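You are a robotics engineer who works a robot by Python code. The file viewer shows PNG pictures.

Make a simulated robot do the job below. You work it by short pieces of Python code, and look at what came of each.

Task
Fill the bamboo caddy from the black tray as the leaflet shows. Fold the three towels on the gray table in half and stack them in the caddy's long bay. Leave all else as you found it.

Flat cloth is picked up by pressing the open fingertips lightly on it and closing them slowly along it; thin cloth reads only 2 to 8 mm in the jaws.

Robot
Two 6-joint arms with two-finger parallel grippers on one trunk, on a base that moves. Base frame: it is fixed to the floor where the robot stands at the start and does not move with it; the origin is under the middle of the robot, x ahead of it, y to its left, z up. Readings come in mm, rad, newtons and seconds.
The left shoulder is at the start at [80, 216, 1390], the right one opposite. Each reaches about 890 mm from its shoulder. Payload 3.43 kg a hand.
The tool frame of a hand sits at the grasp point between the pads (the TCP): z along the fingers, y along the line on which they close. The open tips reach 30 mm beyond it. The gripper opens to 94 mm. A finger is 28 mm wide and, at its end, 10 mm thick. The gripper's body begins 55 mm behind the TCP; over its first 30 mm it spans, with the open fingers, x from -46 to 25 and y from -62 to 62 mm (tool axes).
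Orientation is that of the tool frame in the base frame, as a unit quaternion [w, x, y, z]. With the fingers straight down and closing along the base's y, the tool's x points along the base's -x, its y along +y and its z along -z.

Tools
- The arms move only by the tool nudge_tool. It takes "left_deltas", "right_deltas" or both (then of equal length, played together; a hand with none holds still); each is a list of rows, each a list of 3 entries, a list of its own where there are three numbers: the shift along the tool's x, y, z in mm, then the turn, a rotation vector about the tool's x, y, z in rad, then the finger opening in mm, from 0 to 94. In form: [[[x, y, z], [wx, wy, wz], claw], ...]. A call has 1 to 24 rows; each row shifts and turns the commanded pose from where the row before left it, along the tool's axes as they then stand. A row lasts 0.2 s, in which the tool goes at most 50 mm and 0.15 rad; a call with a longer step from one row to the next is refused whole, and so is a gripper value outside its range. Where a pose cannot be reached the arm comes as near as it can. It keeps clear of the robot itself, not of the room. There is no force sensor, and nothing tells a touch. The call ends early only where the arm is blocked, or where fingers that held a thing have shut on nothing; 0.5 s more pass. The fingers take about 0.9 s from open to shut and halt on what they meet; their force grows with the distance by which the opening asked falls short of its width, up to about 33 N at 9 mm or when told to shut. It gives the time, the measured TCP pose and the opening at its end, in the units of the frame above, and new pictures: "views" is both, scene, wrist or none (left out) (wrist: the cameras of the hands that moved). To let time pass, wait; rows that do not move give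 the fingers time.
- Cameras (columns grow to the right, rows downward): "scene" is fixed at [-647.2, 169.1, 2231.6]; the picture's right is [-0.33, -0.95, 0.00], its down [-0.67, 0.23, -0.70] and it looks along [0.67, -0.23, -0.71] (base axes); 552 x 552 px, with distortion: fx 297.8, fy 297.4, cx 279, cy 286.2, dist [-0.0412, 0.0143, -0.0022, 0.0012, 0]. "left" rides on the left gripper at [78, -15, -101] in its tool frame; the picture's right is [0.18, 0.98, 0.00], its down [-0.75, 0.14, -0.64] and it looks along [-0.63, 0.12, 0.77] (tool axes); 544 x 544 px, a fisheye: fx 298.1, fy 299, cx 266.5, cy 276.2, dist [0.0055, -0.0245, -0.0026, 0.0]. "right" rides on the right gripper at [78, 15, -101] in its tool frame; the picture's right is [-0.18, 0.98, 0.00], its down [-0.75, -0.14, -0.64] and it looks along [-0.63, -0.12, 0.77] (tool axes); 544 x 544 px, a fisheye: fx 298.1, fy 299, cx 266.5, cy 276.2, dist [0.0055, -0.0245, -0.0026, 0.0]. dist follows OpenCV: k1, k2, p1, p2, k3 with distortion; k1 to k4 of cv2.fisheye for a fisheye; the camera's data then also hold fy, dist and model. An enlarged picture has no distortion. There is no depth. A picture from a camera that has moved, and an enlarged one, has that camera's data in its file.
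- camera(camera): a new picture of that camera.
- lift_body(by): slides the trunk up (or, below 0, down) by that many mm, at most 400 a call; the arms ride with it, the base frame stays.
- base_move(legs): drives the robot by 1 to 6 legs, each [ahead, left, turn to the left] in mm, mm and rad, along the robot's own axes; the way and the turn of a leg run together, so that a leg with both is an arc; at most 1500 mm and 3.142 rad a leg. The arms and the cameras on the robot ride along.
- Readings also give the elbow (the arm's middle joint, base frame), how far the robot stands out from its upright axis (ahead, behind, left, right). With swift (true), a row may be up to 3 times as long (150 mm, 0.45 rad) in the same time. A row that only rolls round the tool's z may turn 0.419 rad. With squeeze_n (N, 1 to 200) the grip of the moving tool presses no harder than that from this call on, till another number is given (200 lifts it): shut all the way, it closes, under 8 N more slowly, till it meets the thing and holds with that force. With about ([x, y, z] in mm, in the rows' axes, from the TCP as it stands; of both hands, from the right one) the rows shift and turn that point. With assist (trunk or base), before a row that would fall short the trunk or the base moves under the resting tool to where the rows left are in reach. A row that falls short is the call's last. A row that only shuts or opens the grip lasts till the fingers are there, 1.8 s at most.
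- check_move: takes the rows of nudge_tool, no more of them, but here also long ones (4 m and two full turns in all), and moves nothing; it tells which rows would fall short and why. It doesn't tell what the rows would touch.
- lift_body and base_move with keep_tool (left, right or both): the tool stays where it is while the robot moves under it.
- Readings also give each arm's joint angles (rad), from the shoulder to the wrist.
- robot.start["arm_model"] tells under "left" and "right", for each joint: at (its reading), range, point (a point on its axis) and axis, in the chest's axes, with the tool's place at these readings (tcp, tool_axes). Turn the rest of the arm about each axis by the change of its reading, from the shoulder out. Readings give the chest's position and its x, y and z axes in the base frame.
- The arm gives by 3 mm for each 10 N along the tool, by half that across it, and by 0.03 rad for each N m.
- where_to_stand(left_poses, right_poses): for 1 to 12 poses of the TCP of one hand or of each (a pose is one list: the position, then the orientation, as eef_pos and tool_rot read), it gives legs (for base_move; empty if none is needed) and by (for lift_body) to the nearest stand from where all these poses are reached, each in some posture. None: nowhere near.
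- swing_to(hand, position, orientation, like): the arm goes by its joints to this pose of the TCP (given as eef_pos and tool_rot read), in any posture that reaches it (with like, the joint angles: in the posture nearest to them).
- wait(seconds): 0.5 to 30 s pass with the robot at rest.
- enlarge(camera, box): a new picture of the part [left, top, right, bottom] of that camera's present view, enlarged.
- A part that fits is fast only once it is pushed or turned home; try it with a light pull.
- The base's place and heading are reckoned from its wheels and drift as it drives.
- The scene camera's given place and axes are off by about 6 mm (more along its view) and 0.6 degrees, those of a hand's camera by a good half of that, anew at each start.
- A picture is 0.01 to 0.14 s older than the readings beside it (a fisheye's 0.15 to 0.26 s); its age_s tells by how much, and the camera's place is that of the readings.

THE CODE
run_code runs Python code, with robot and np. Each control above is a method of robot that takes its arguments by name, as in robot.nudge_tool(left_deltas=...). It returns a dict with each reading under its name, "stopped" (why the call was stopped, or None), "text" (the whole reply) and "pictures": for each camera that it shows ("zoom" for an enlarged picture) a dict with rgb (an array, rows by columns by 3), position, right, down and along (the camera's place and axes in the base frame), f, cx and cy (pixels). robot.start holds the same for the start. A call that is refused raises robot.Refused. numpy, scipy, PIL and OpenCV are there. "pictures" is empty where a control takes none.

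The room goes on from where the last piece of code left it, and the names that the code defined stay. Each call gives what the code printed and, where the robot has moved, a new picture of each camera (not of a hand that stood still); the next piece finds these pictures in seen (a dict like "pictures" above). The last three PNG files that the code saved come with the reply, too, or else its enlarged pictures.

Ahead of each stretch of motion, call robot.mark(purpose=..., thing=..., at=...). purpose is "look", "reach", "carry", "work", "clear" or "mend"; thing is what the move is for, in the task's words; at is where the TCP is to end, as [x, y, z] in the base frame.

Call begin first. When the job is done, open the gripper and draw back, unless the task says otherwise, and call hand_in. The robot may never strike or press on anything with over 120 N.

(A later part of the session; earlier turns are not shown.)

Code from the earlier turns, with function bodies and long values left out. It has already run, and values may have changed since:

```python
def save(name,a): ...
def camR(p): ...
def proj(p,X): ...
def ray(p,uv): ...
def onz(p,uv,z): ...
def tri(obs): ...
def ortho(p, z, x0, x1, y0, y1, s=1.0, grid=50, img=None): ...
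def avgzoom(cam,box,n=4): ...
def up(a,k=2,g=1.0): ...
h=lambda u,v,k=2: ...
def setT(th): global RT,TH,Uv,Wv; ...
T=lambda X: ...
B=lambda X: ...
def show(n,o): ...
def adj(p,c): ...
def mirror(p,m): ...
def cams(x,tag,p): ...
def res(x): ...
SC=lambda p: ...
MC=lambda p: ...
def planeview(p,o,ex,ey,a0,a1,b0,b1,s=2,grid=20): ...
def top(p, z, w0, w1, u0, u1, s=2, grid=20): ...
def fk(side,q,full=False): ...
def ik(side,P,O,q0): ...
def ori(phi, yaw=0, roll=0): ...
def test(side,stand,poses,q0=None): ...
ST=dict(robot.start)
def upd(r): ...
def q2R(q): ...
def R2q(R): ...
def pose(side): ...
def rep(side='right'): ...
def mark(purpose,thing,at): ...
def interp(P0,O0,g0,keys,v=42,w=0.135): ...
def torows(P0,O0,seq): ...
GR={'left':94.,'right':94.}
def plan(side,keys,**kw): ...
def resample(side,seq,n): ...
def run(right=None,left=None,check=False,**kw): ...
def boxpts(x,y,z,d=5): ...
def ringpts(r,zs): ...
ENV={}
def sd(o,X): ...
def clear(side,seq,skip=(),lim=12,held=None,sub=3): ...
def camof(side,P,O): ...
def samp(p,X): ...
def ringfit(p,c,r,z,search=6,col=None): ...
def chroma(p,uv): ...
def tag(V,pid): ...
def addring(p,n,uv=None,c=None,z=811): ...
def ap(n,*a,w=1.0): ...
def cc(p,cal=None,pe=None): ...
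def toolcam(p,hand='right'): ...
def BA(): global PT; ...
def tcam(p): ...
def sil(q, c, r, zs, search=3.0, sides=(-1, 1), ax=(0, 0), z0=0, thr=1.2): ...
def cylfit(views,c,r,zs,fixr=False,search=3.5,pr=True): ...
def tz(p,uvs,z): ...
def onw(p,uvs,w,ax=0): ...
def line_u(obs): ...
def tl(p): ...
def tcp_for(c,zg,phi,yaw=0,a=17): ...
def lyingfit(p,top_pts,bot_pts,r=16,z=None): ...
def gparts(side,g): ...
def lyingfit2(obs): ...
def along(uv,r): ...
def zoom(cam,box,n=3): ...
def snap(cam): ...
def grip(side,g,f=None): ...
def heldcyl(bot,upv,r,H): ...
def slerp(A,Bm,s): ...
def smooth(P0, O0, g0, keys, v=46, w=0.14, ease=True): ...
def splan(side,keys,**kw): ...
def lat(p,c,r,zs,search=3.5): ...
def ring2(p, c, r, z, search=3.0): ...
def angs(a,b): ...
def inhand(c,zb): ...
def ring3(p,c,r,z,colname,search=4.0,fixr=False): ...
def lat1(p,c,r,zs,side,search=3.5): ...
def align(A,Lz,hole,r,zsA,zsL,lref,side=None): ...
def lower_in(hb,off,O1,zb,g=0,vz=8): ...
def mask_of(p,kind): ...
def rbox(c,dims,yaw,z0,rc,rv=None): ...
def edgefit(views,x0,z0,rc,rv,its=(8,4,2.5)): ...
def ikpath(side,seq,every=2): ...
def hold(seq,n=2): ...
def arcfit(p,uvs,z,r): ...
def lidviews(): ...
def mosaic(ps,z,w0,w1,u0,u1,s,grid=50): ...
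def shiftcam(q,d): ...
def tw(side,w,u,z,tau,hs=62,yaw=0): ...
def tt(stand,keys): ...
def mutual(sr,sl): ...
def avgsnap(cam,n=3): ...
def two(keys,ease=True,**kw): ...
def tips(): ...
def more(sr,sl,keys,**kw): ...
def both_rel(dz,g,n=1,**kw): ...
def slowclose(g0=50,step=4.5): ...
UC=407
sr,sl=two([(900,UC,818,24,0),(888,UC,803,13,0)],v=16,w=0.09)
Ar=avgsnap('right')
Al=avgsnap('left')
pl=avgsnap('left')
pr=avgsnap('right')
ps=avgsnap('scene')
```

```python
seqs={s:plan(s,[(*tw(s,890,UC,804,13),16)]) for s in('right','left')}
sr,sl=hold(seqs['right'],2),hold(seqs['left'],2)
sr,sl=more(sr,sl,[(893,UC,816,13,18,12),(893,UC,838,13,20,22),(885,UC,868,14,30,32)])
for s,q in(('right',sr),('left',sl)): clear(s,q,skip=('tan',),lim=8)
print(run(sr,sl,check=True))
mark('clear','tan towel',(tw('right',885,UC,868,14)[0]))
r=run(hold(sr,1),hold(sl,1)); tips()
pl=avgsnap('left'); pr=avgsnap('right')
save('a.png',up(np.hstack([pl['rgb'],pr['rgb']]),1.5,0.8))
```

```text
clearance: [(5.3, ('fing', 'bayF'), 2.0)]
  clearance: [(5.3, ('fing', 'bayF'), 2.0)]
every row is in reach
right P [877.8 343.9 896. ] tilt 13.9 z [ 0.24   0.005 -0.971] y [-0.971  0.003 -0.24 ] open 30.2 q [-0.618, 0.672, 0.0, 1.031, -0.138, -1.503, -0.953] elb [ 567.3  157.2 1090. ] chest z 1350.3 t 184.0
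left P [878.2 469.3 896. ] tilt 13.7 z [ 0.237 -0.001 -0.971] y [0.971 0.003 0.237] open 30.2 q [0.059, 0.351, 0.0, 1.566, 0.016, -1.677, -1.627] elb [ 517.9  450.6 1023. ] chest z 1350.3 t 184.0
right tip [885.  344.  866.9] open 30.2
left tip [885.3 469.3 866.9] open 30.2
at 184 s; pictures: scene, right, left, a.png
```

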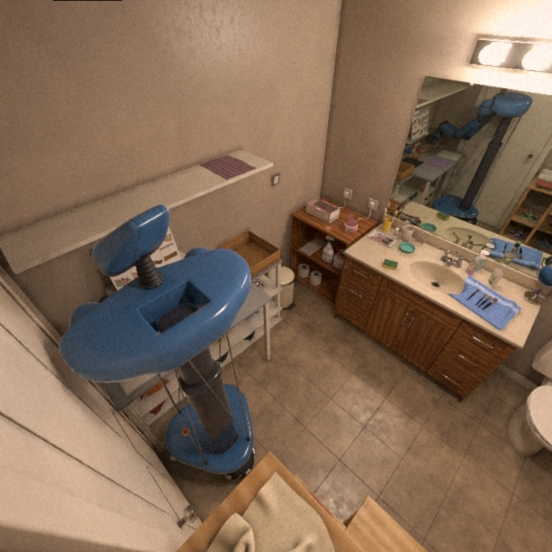

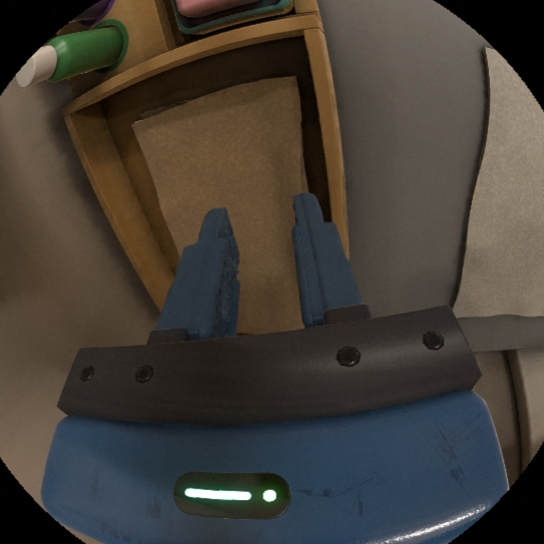

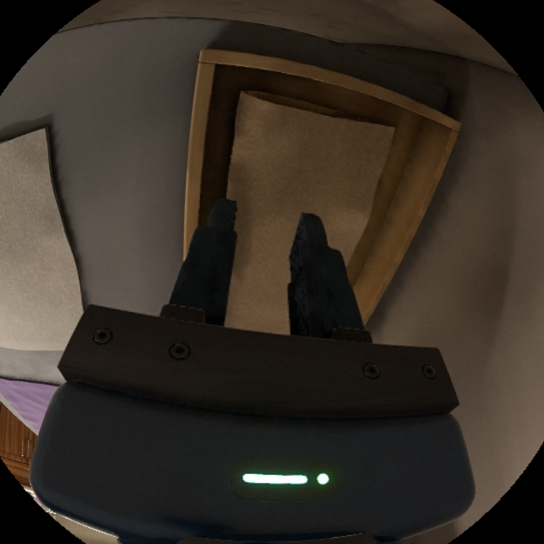

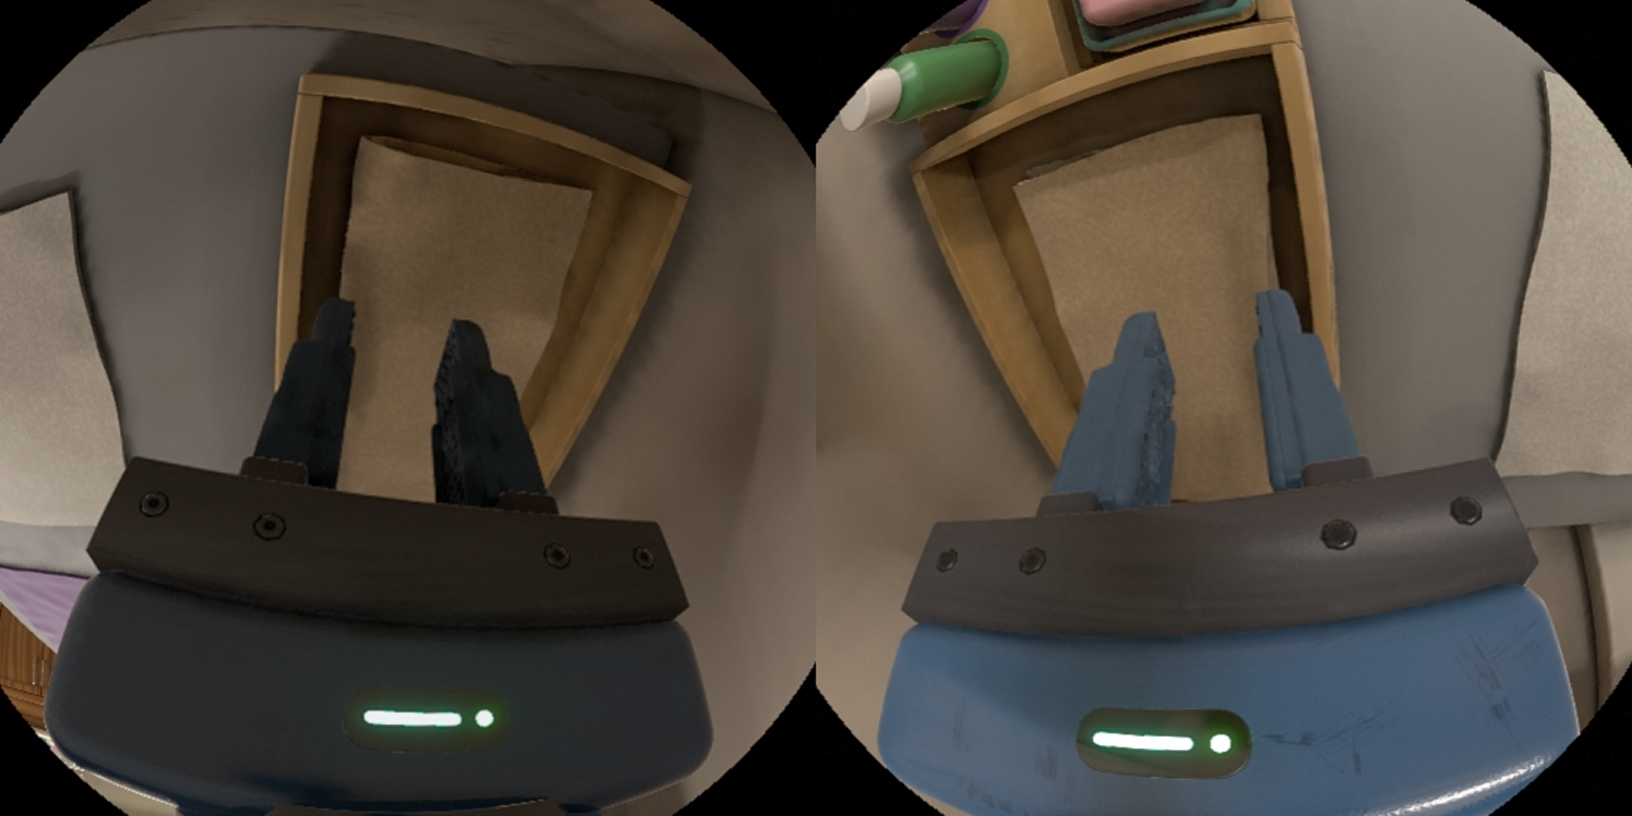

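```python
a=top(cc(pl),795,840,1050,235,570,2,20); b=top(cc(pr),795,840,1050,235,570,2,20)
save('a.png',up(np.vstack([a,b]),1.2,0.75))
a=top(cc(pl),785.5,470,800,200,560,2,20); b=top(cc(pr),785.5,470,800,200,560,2,20)
save('b.png',up(np.hstack([a,b]),1,0.8))
```

```text
at 184 s; pictures: a.png, b.png
```

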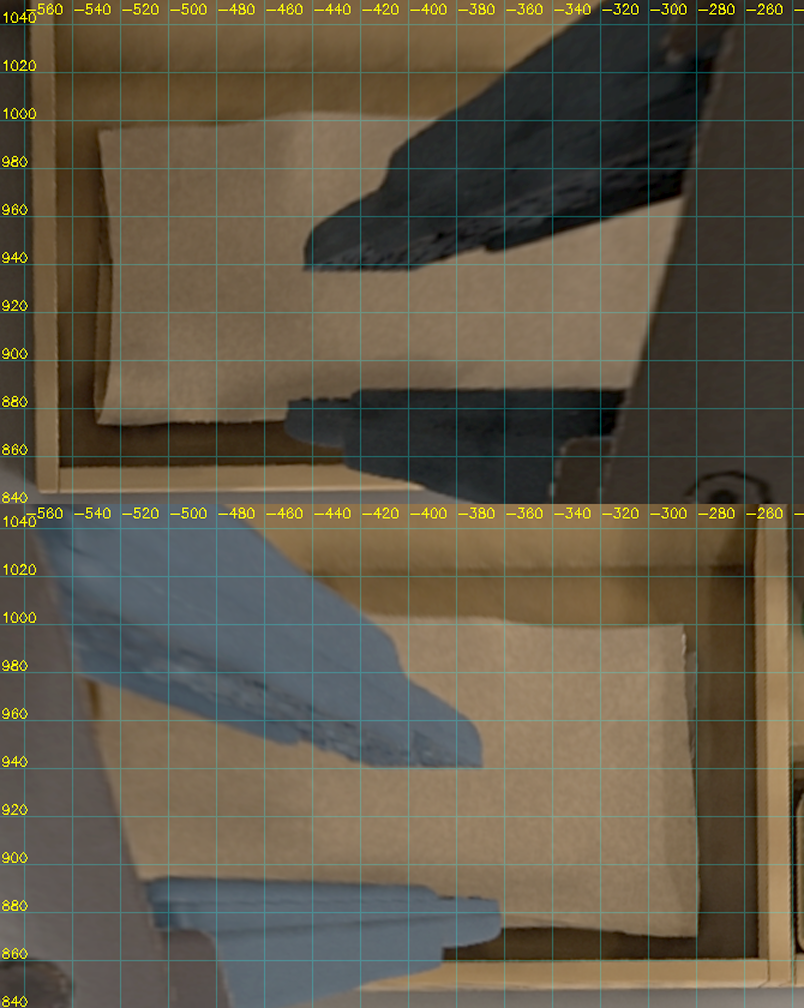

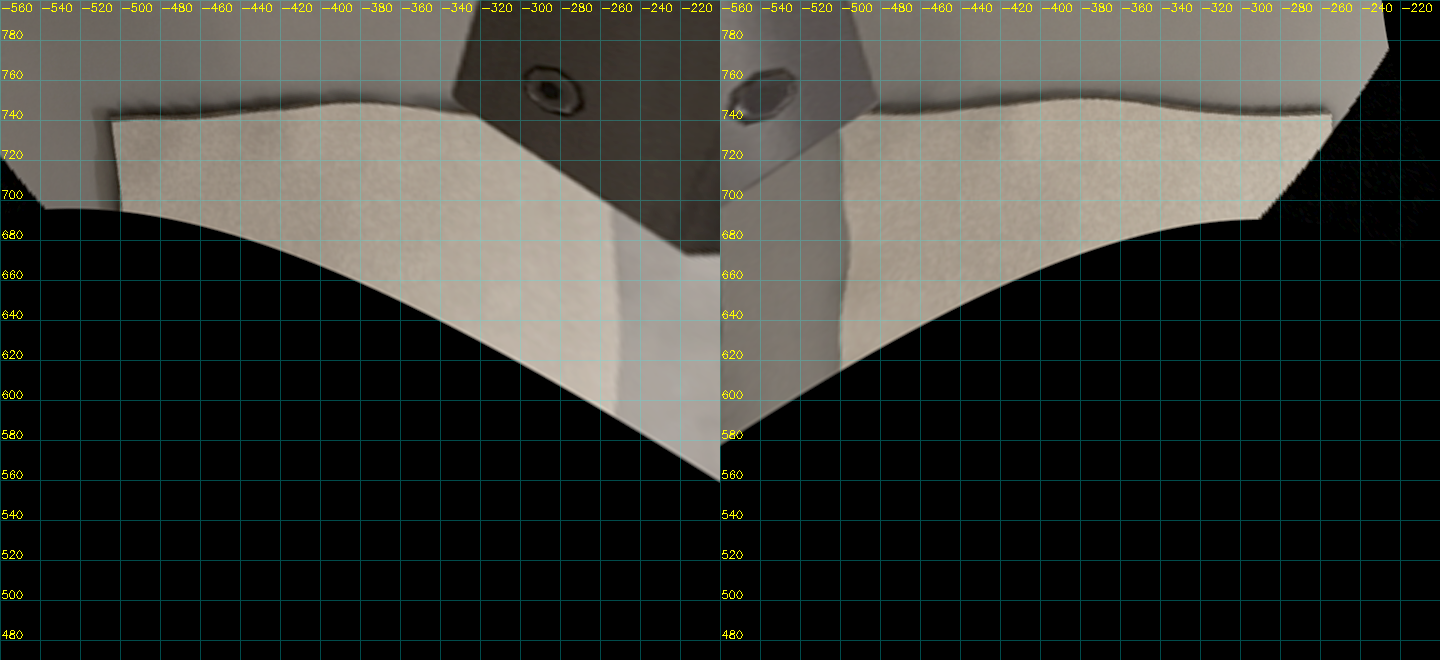

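```python
sr,sl=two([(780,395,870,14,42),(624,379,850,14,50)],v=44)
for s,q in(('right',sr),('left',sl)): clear(s,q,skip=('tan',),lim=15)
print(len(sr),mutual(sr,sl))
print(run(sr,sl,check=True))
for s in('right','left'):
    pass
s2=more(sr,sl,[(624,379,815,0,50),(624,379,784,0,50)])
print(run(*s2,check=True))
```

```text
clearance: []
  clearance: []
hands apart 32.0 7
8 None
every row is in reach
every row is in reach
at 184 s; pictures: scene
```

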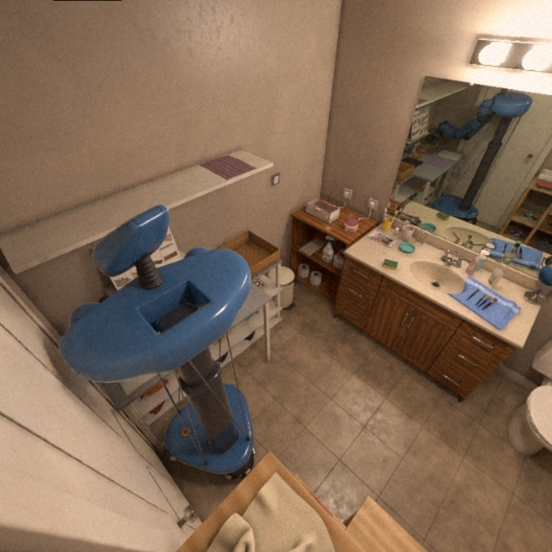

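```python
mark('reach','white towel',tw('right',624,379,784,0)[0])
r=run(hold(sr,1),hold(sl,1)); tips()
pl=avgsnap('left'); pr=avgsnap('right')
a=top(cc(pl),785.5,470,780,220,540,2,20); b=top(cc(pr),785.5,470,780,220,540,2,20)
save('b.png',up(np.hstack([a,b]),1.2,0.8))
```

```text
right P [616.8 317.3 878.5] tilt 14.0 z [ 0.241  0.004 -0.97 ] y [-0.97  -0.006 -0.241] open 49.0 q [-0.976, 0.072, 0.0, 1.888, -0.208, -1.812, -0.661] elb [394.8  61.1 992. ] chest z 1350.4 t 186.7
left P [616.  440.9 879. ] tilt 14.3 z [ 0.247  0.005 -0.969] y [0.969 0.001 0.247] open 48.2 q [-0.007, -0.393, 0.0, 2.32, -0.007, -1.679, -1.566] elb [ 255.   440.8 1001. ] chest z 1350.4 t 186.7
right tip [624.1 317.4 849.4] open 49.0
left tip [623.4 441.  849.9] open 48.2
at 187 s; pictures: scene, right, left, b.png
```

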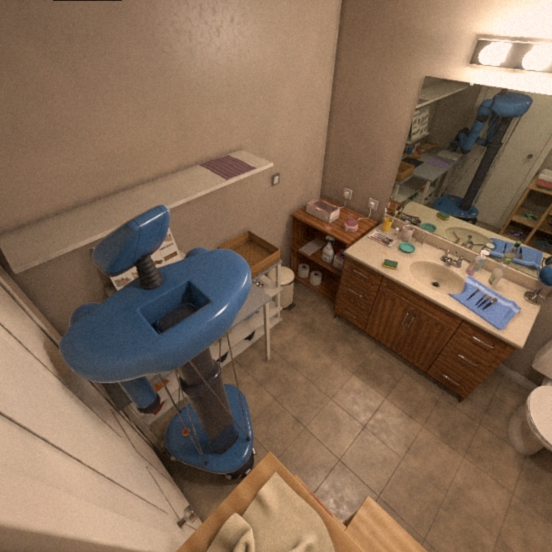

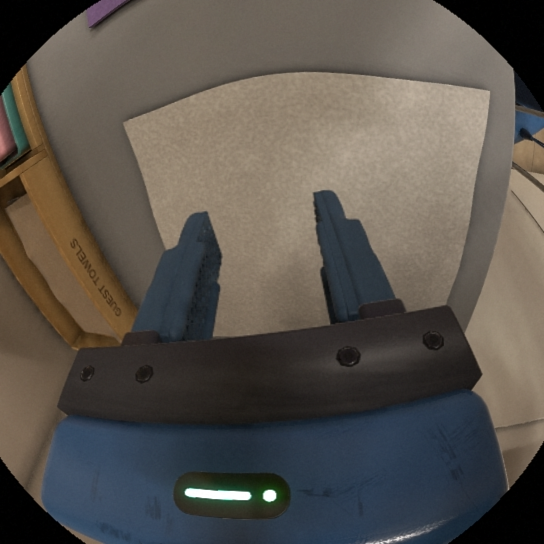

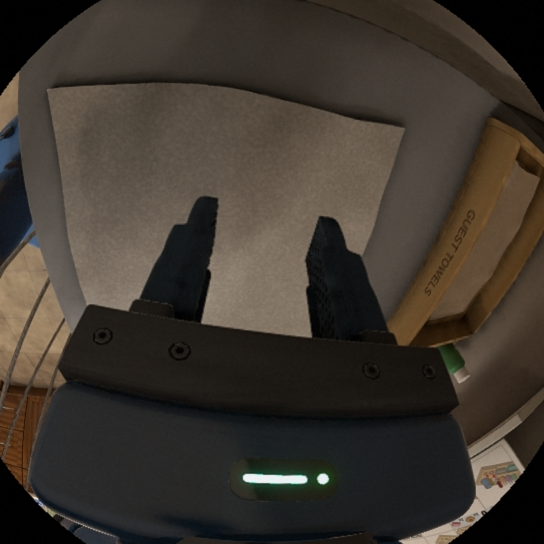

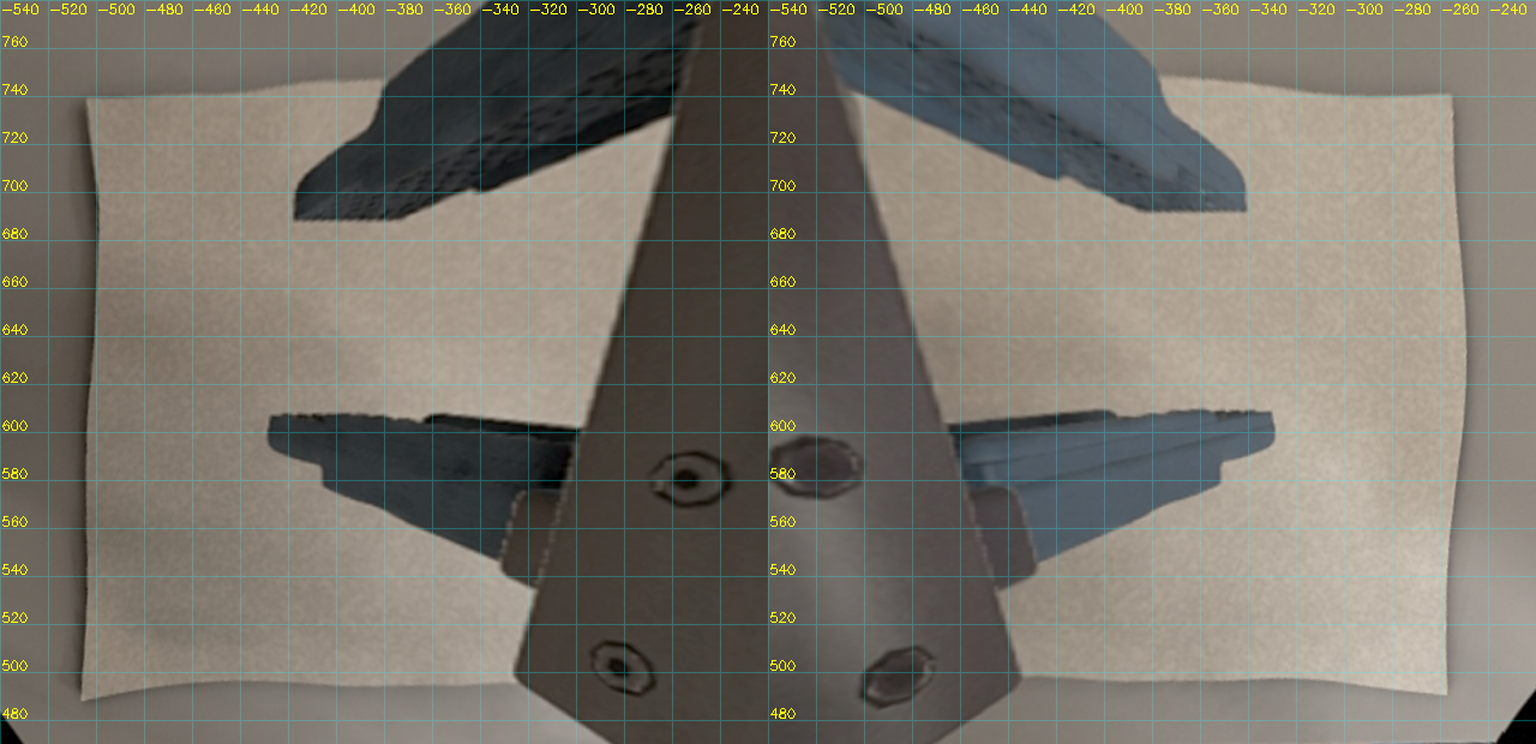

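```python
wc,uc=619,379
sr,sl=two([(wc+1,uc,822,3,50),(wc,uc,800,0,50)],v=30,w=0.1)
sr,sl=more(sr,sl,[(wc,uc,790,0,50,10),(wc,uc,781,0,50,4.6)])
print(run(sr,sl,check=True))
mark('reach','white towel',tw('right',wc,uc,783,0)[0])
r=run(sr,sl); tips()
```

```text
every row is in reach
right P [618.8 316.7 813.9] tilt 0.3 z [ 0.003 -0.005 -1.   ] y [-1.     0.002 -0.003] open 49.0 q [-0.871, 0.131, 0.0, 1.627, -0.007, -1.759, -0.696] elb [414.3  73.9 996. ] chest z 1350.7 t 188.7
left P [619.3 441.  813.7] tilt 0.1 z [-0.001  0.002 -1.   ] y [ 1.    -0.005 -0.001] open 48.3 q [0.0, -0.26, 0.0, 2.033, -0.002, -1.773, -1.58] elb [301.6 440.4 991. ] chest z 1350.7 t 188.7
right tip [618.9 316.6 783.9] open 49.0
left tip [619.2 441.  783.7] open 48.3
at 189 s; pictures: scene, right, left
```

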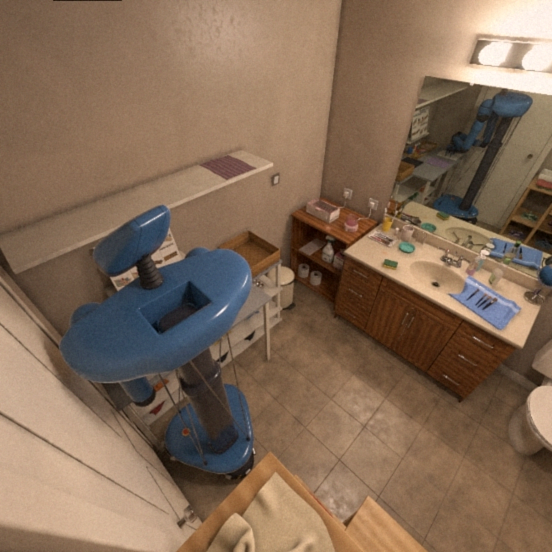

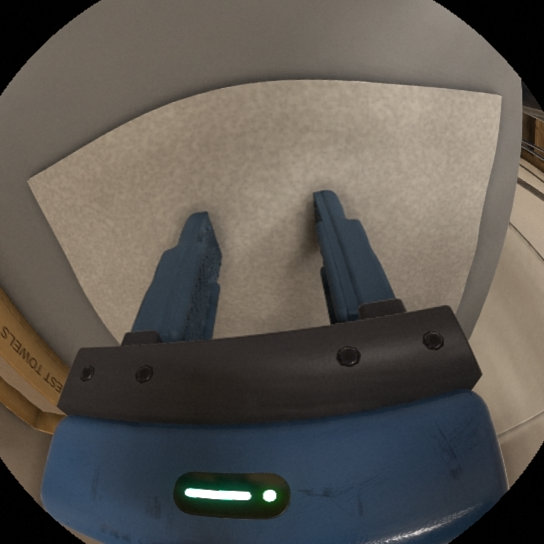

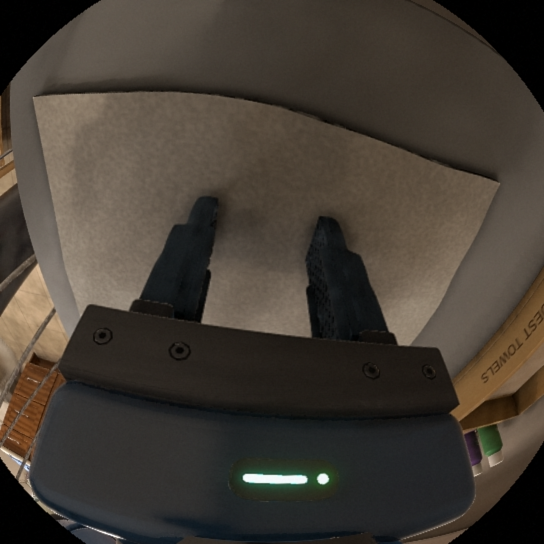

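```python
mark('work','white towel',tw('right',wc,uc,783,0)[0])
r=slowclose(); print(r.get('stopped'), ST.get('time'))
```

```text
right tip [619.5 317.  783.8] open 4.5
left tip [619.5 440.9 783.9] open 4.5
None None
at 194 s; pictures: scene, right, left
```

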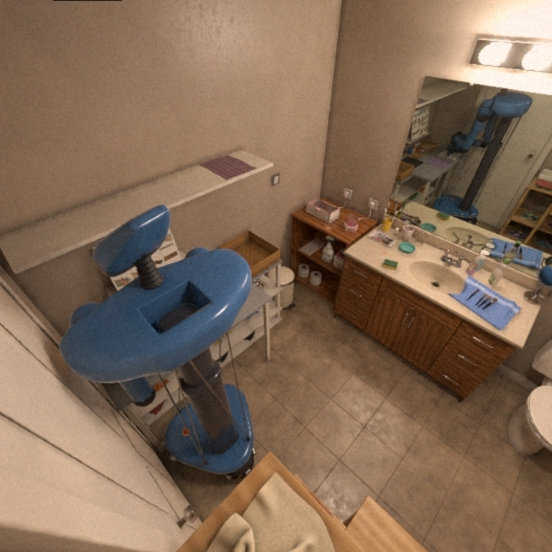

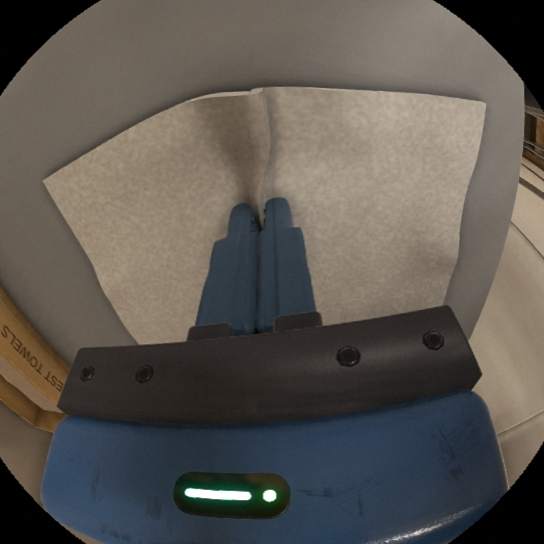

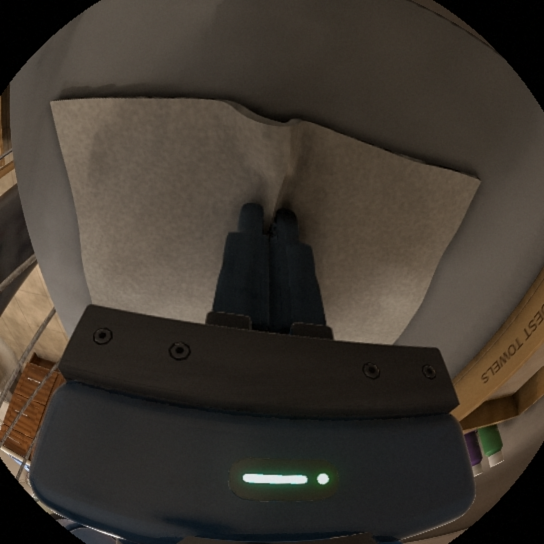

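```python
sr,sl=two([(wc,uc,835,0,0),(wc+8,uc+2,890,13,0),(675,uc+6,938,28,0)],v=30,w=0.1)
print(run(sr,sl,check=True))
mark('work','white towel',tw('right',675,uc+6,938,28)[0])
r=run(hold(sr,2),hold(sl,2)); tips()
z=avgzoom('scene',[395,105,470,180],2); save('z.png',z['rgb'] if isinstance(z,dict) else z)
```

```text
every row is in reach
right P [660.8 323.5 962. ] tilt 27.9 z [ 0.468 -0.006 -0.884] y [-0.884  0.001 -0.468] open 4.4 q [-0.993, 0.152, 0.0, 2.009, -0.424, -1.857, -0.757] elb [410.2  85.9 998. ] chest z 1350.4 t 196.5
left P [660.6 447.  961.9] tilt 28.0 z [ 0.47   0.003 -0.883] y [ 0.883 -0.     0.47 ] open 4.3 q [0.024, -0.316, 0.0, 2.487, 0.009, -1.682, -1.593] elb [281.5 437.9 995. ] chest z 1350.4 t 196.5
right tip [674.8 323.3 935.5] open 4.4
left tip [674.7 447.  935.4] open 4.3
at 197 s; pictures: scene, right, left, z.png
```

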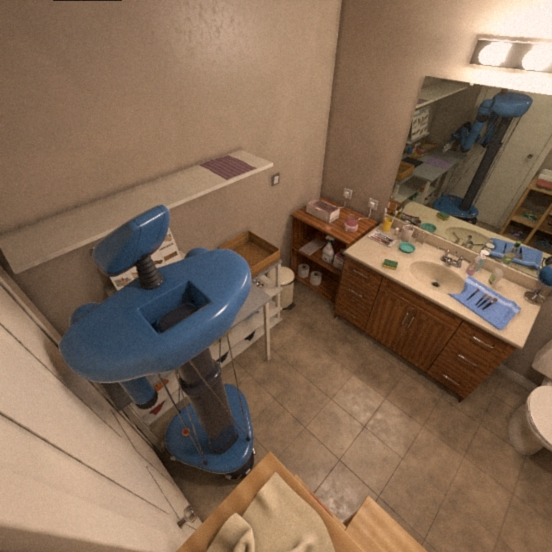

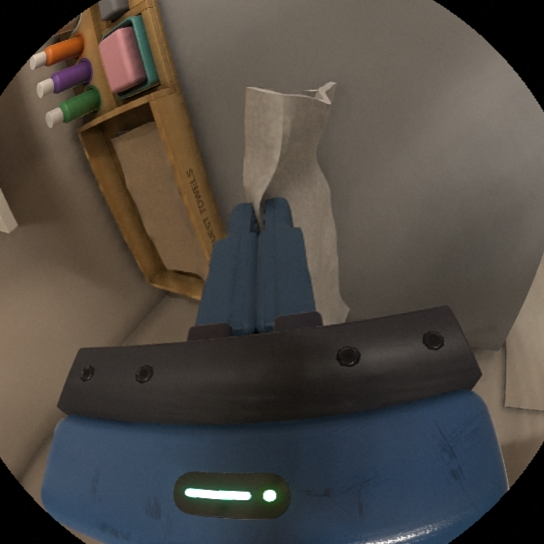

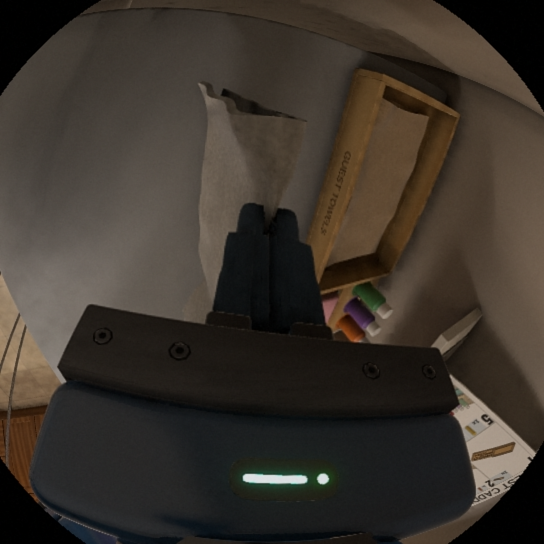

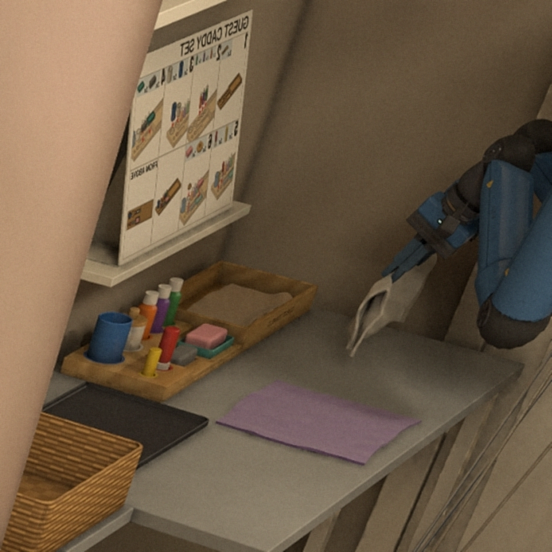

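```python
sr,sl=two([(770,398,965,44,0),(865,UC,970,52,0),(930,UC,960,55,0),(978,UC,943,55,0),(992,UC,927,55,0)],v=36)
for s,q in(('right',sr),('left',sl)): clear(s,q,skip=('tan',),lim=20)
print(len(sr)); print(run(sr,sl,check=True))
```

```text
clearance: [(13.0, ('body', 'ledge'), 10.0)]
  clearance: []
11
every row is in reach
at 200 s; pictures: scene
```

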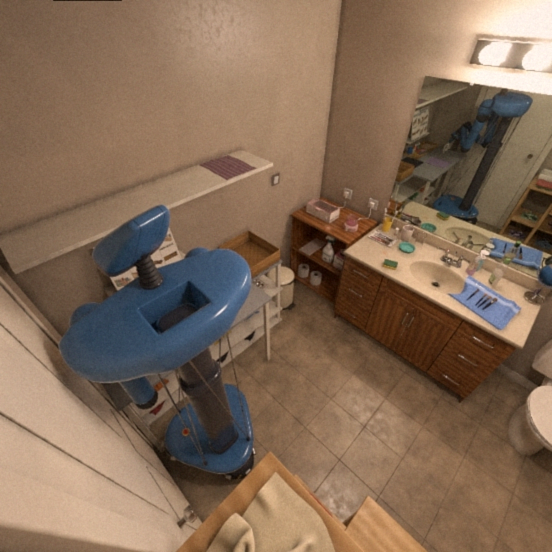

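```python
mark('carry','white towel',tw('right',889,UC,812,13)[0])
r=run(hold(sr,2),hold(sl,2)); tips()
pl=avgsnap('left'); pr=avgsnap('right')
z=avgzoom('scene',[395,115,460,180],2); save('z.png',z['rgb'] if isinstance(z,dict) else z)
save('a.png',up(np.hstack([pl['rgb'],pr['rgb']]),1.5,0.8))
```

```text
right P [967.6 345.7 942.9] tilt 54.7 z [ 0.816  0.001 -0.578] y [-0.578  0.001 -0.816] open 4.3 q [-0.651, 0.597, 0.0, 1.059, -0.667, -0.932, -0.716] elb [ 546.8  151.6 1071. ] chest z 1350.4 t 203.1
left P [967.6 468.9 943.4] tilt 54.9 z [ 0.818 -0.003 -0.576] y [ 0.576 -0.001  0.818] open 4.3 q [0.063, 0.251, 0.0, 1.602, 0.072, -0.897, -1.653] elb [ 484.8  448.9 1009. ] chest z 1350.4 t 203.1
right tip [992.1 345.7 925.6] open 4.3
left tip [992.1 468.8 926.1] open 4.3
at 205 s; pictures: scene, right, left, z.png, a.png
```

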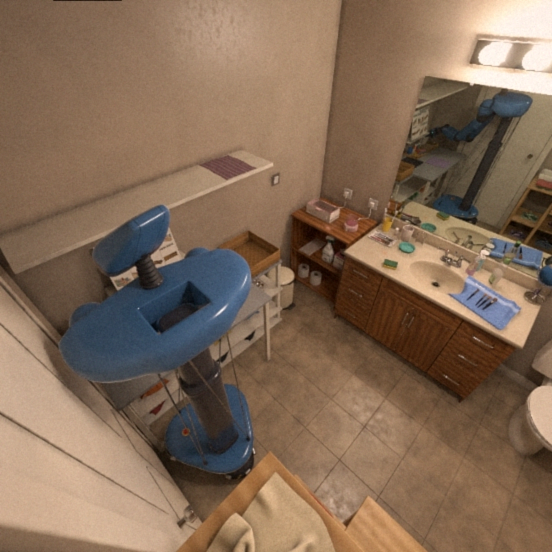

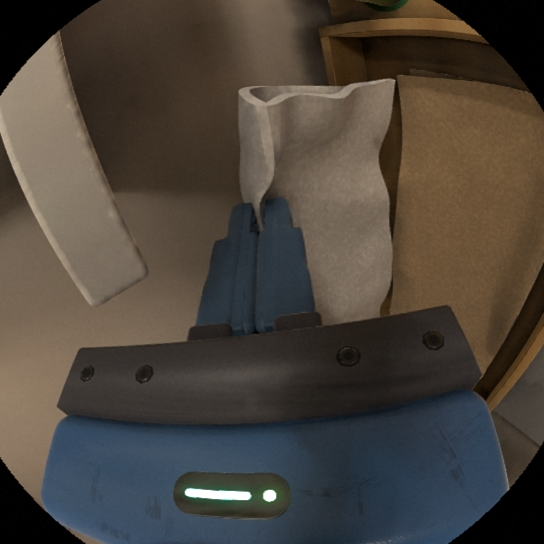

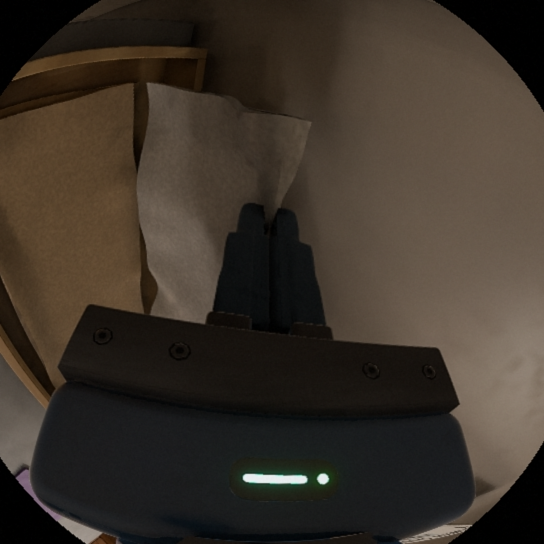

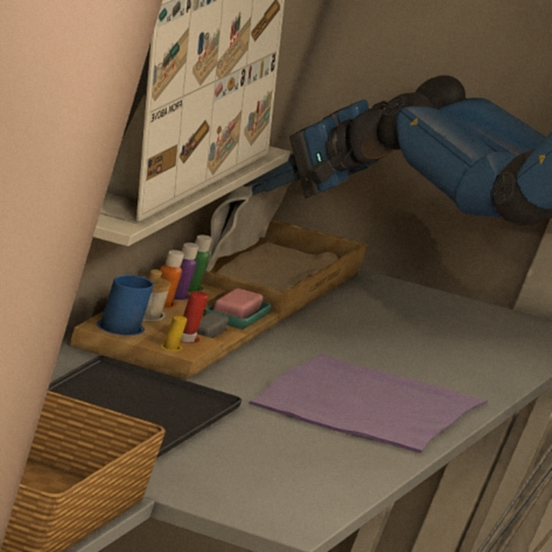

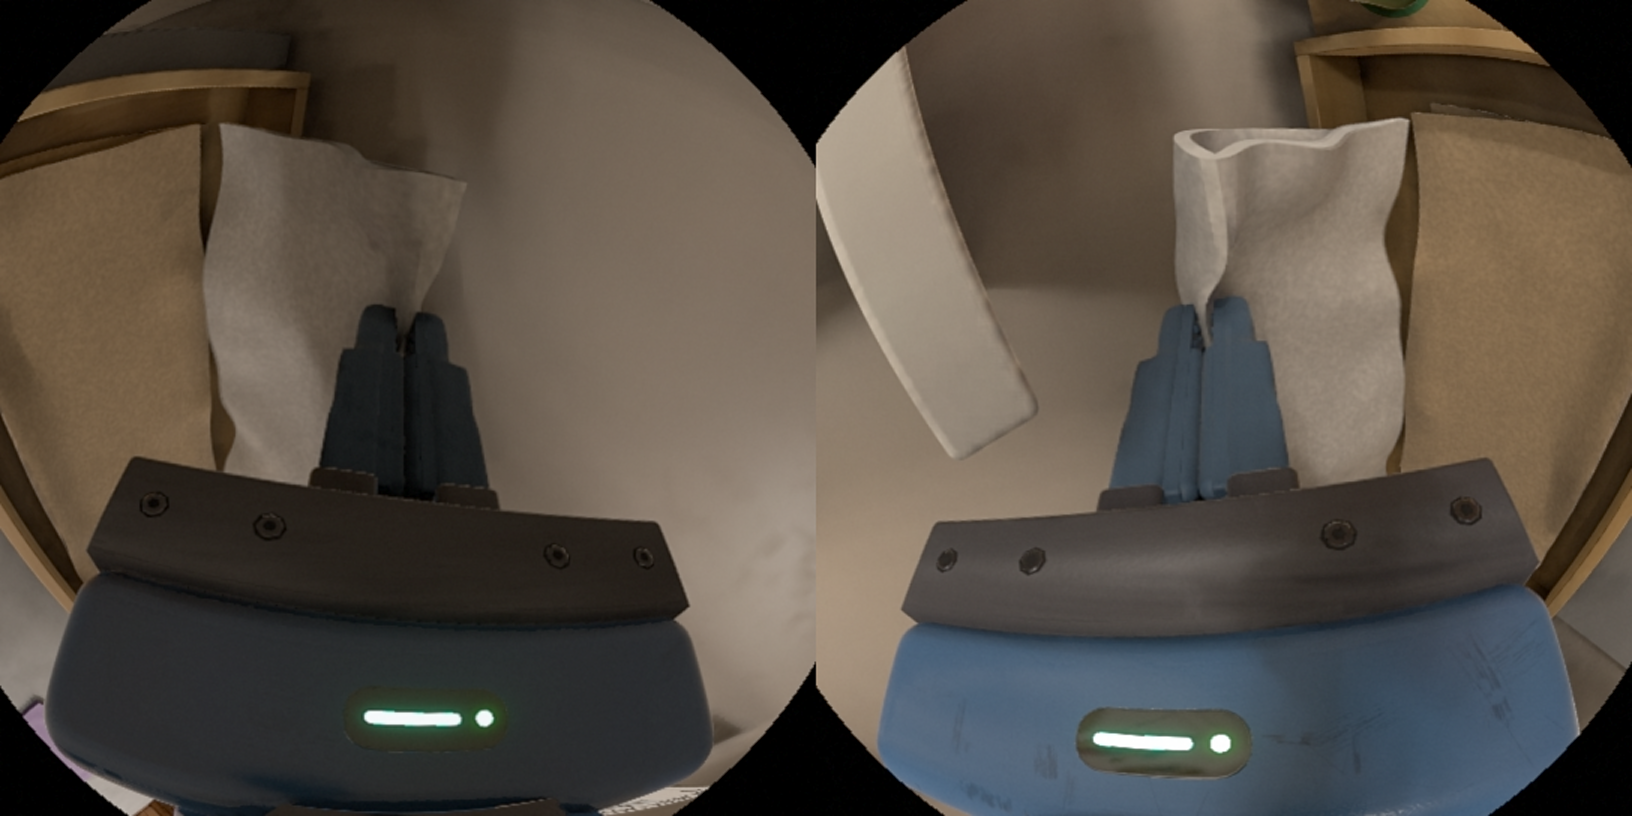

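```python
a=top(cc(pl),808,900,1060,235,570,2,20); b=top(cc(pr),808,900,1060,235,570,2,20)
save('a.png',up(np.vstack([a,b]),1.5,0.75))
```

```text
at 205 s; pictures: a.png
```

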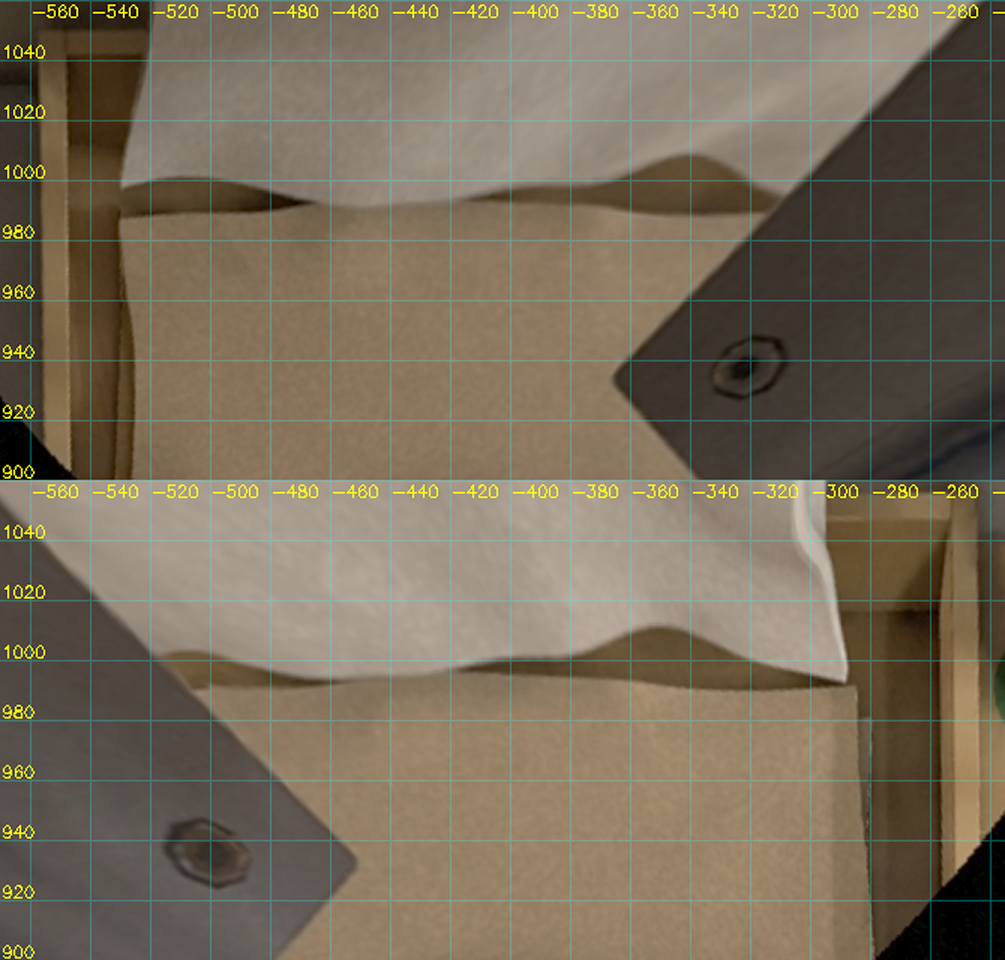

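```python
sr,sl=two([(998,UC,914,55,0)],ease=False,v=8)
sr,sl=more(sr,sl,[(994,UC,907,55,0,10),(958,UC,877,46,0,15),(925,UC,844,36,0,15),(900,UC,827,24,0,13),(888,UC,813,13,0,8)],w=0.09)
for s,q in(('right',sr),('left',sl)): clear(s,q,skip=('tan',),lim=15)
print(len(sr)); print(run(sr,sl,check=True))
mark('carry','white towel',tw('right',888,UC,813,13)[0])
r=run(hold(sr,2),hold(sl,2)); tips()
pl=avgsnap('left'); pr=avgsnap('right')
a=top(cc(pl),803,840,1050,235,570,2,20); b=top(cc(pr),803,840,1050,235,570,2,20)
save('b.png',up(np.vstack([a,b]),1.2,0.75))
save('a.png',up(np.hstack([pl['rgb'],pr['rgb']]),1.5,0.8))
```

```text
clearance: [(13.0, ('body', 'ledge'), 1.0)]
  clearance: []
15
every row is in reach
right P [882.2 344.8 842.1] tilt 13.0 z [ 0.225  0.001 -0.974] y [-0.974 -0.006 -0.225] open 4.3 q [-0.613, 0.726, 0.0, 0.766, -0.136, -1.307, -0.939] elb [ 579.3  163.6 1104. ] chest z 1350.4 t 211.9
left P [881.5 468.8 842. ] tilt 13.3 z [ 0.229  0.001 -0.973] y [0.973 0.003 0.229] open 4.2 q [0.056, 0.344, 0.0, 1.405, 0.012, -1.52, -1.627] elb [ 516.2  449.2 1022. ] chest z 1350.4 t 211.9
right tip [889.  344.8 812.9] open 4.3
left tip [888.4 468.8 812.8] open 4.2
at 212 s; pictures: scene, right, left, b.png, a.png
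```

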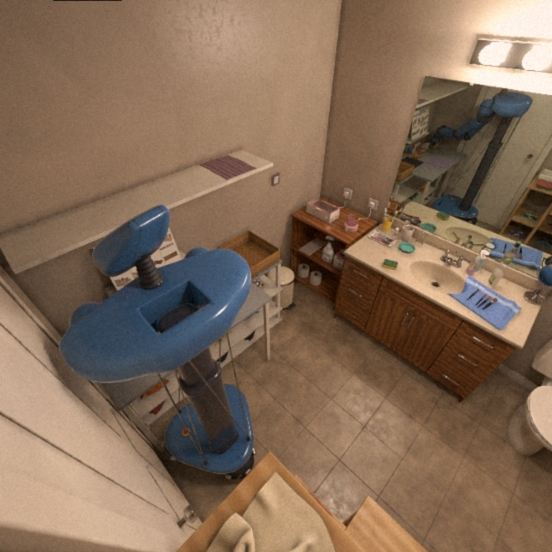

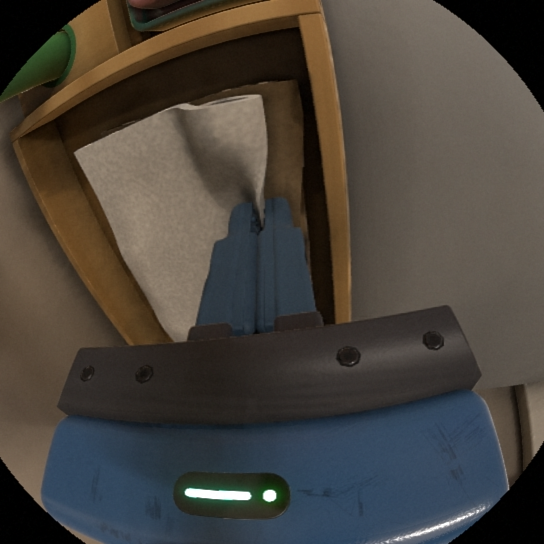

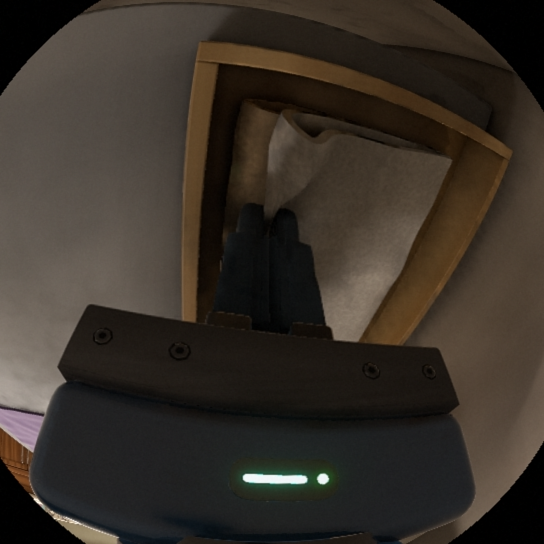

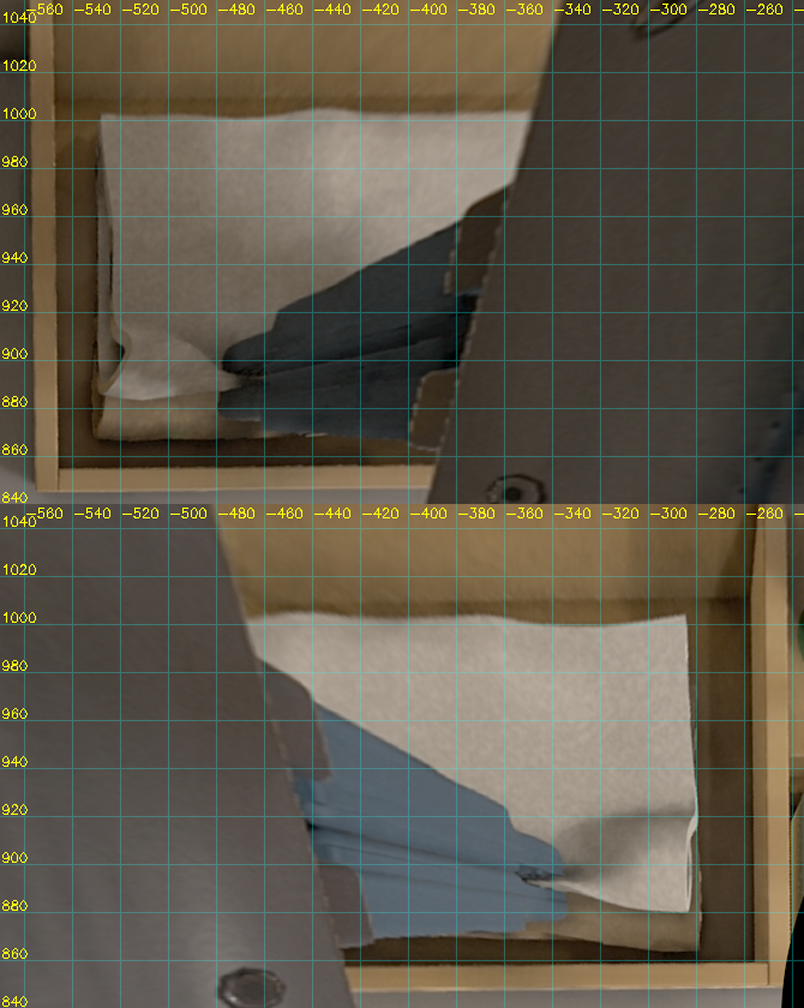

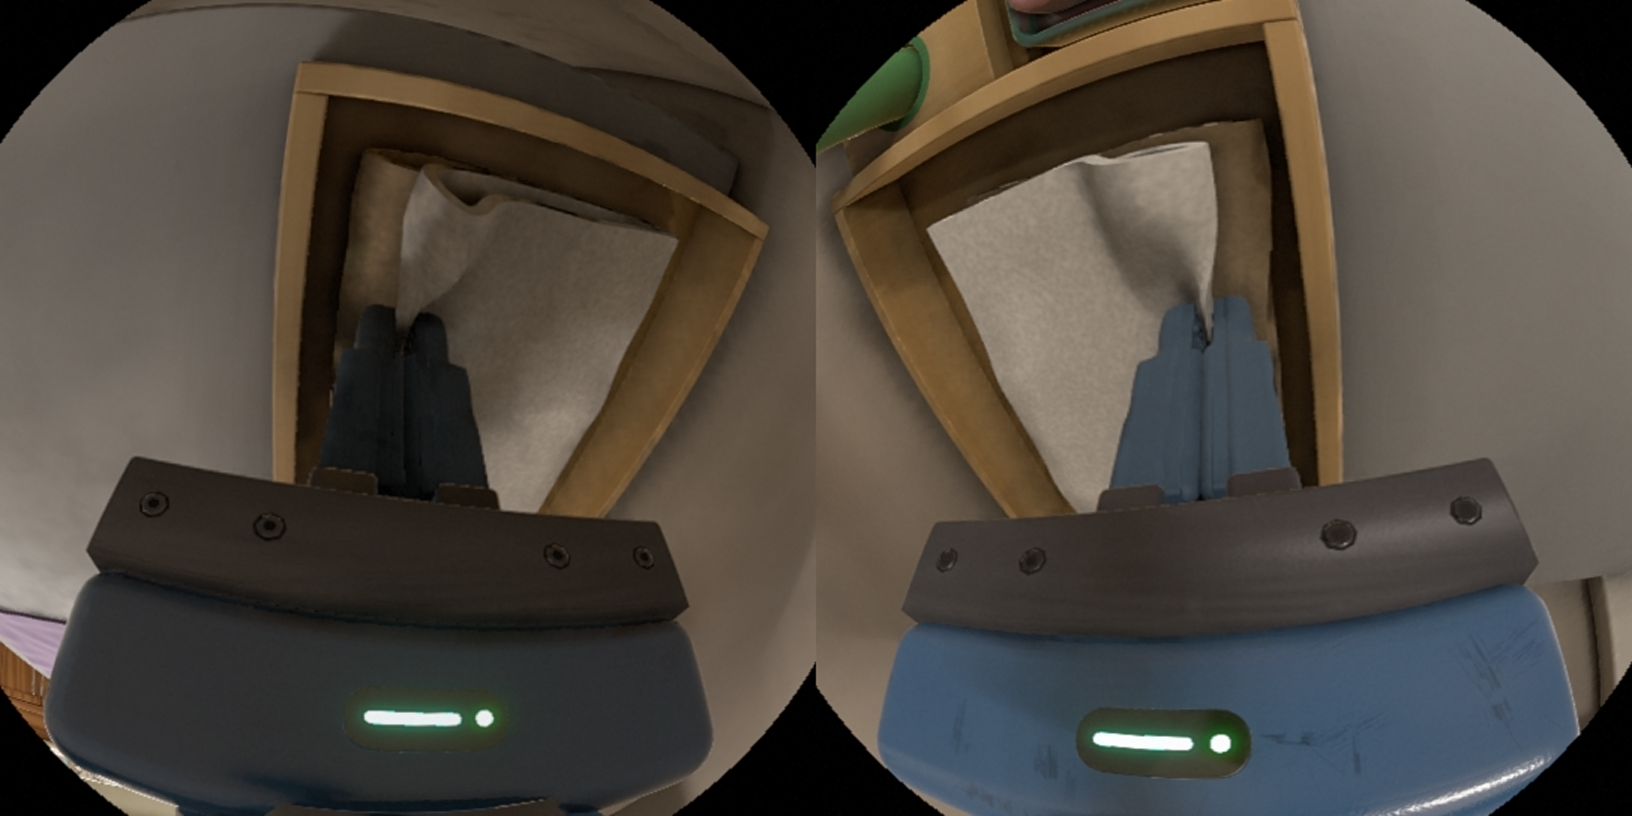

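```python
sr,sl=two([(883,UC,813,13,0)],ease=False,v=3)
mark('carry','white towel',tw('right',883,UC,813,13)[0])
r=run(sr,sl)
seqs={s:plan(s,[(*tw(s,884,UC,814,13),16)]) for s in('right','left')}
sr,sl=hold(seqs['right'],2),hold(seqs['left'],2)
sr,sl=more(sr,sl,[(885,UC,826,13,18,12),(885,UC,848,13,22,22),(876,UC,874,14,32,32)])
for s,q in(('right',sr),('left',sl)): clear(s,q,skip=('tan',),lim=8)
mark('clear','white towel',(tw('right',876,UC,874,14)[0]))
r=run(hold(sr,1),hold(sl,1)); tips()
pl=avgsnap('left'); pr=avgsnap('right')
a=top(cc(pl),803,840,1050,235,570,2,20); b=top(cc(pr),803,840,1050,235,570,2,20)
save('b.png',up(np.vstack([a,b]),1.2,0.75))
z=avgzoom('scene',[395,115,460,180],2); save('z.png',z['rgb'] if isinstance(z,dict) else z)
save('a.png',up(np.hstack([pl['rgb'],pr['rgb']]),1.5,0.8))
```

```text
right P [876.3 345.  842.3] tilt 13.1 z [ 0.227 -0.004 -0.974] y [-0.974  0.001 -0.227] open 4.3 q [-0.62, 0.702, 0.0, 0.812, -0.14, -1.328, -0.925] elb [ 573.1  162.2 1098. ] chest z 1350.4 t 212.7
left P [876.2 469.  842. ] tilt 12.6 z [ 0.218  0.    -0.976] y [0.976 0.001 0.218] open 4.2 q [0.058, 0.333, 0.0, 1.422, 0.012, -1.536, -1.628] elb [ 513.   449.6 1020. ] chest z 1350.4 t 212.7
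  clearance: [(6.3, ('fing', 'bayF'), 0.0)]
  clearance: [(6.3, ('fing', 'bayF'), 0.0)]
right P [868.4 345.2 902.8] tilt 14.0 z [ 0.242  0.001 -0.97 ] y [-0.97   0.003 -0.242] open 32.3 q [-0.63, 0.649, 0.0, 1.093, -0.143, -1.545, -0.946] elb [ 561.1  155.8 1084. ] chest z 1350.4 t 215.3
left P [868.1 469.3 903.6] tilt 14.1 z [ 0.243  0.    -0.97 ] y [0.97  0.002 0.243] open 32.2 q [0.059, 0.326, 0.0, 1.627, 0.016, -1.707, -1.627] elb [ 509.9  450.  1019. ] chest z 1350.4 t 215.3
right tip [875.7 345.2 873.7] open 32.3
left tip [875.4 469.4 874.5] open 32.2
at 215 s; pictures: scene, right, left, b.png, z.png, a.png
```

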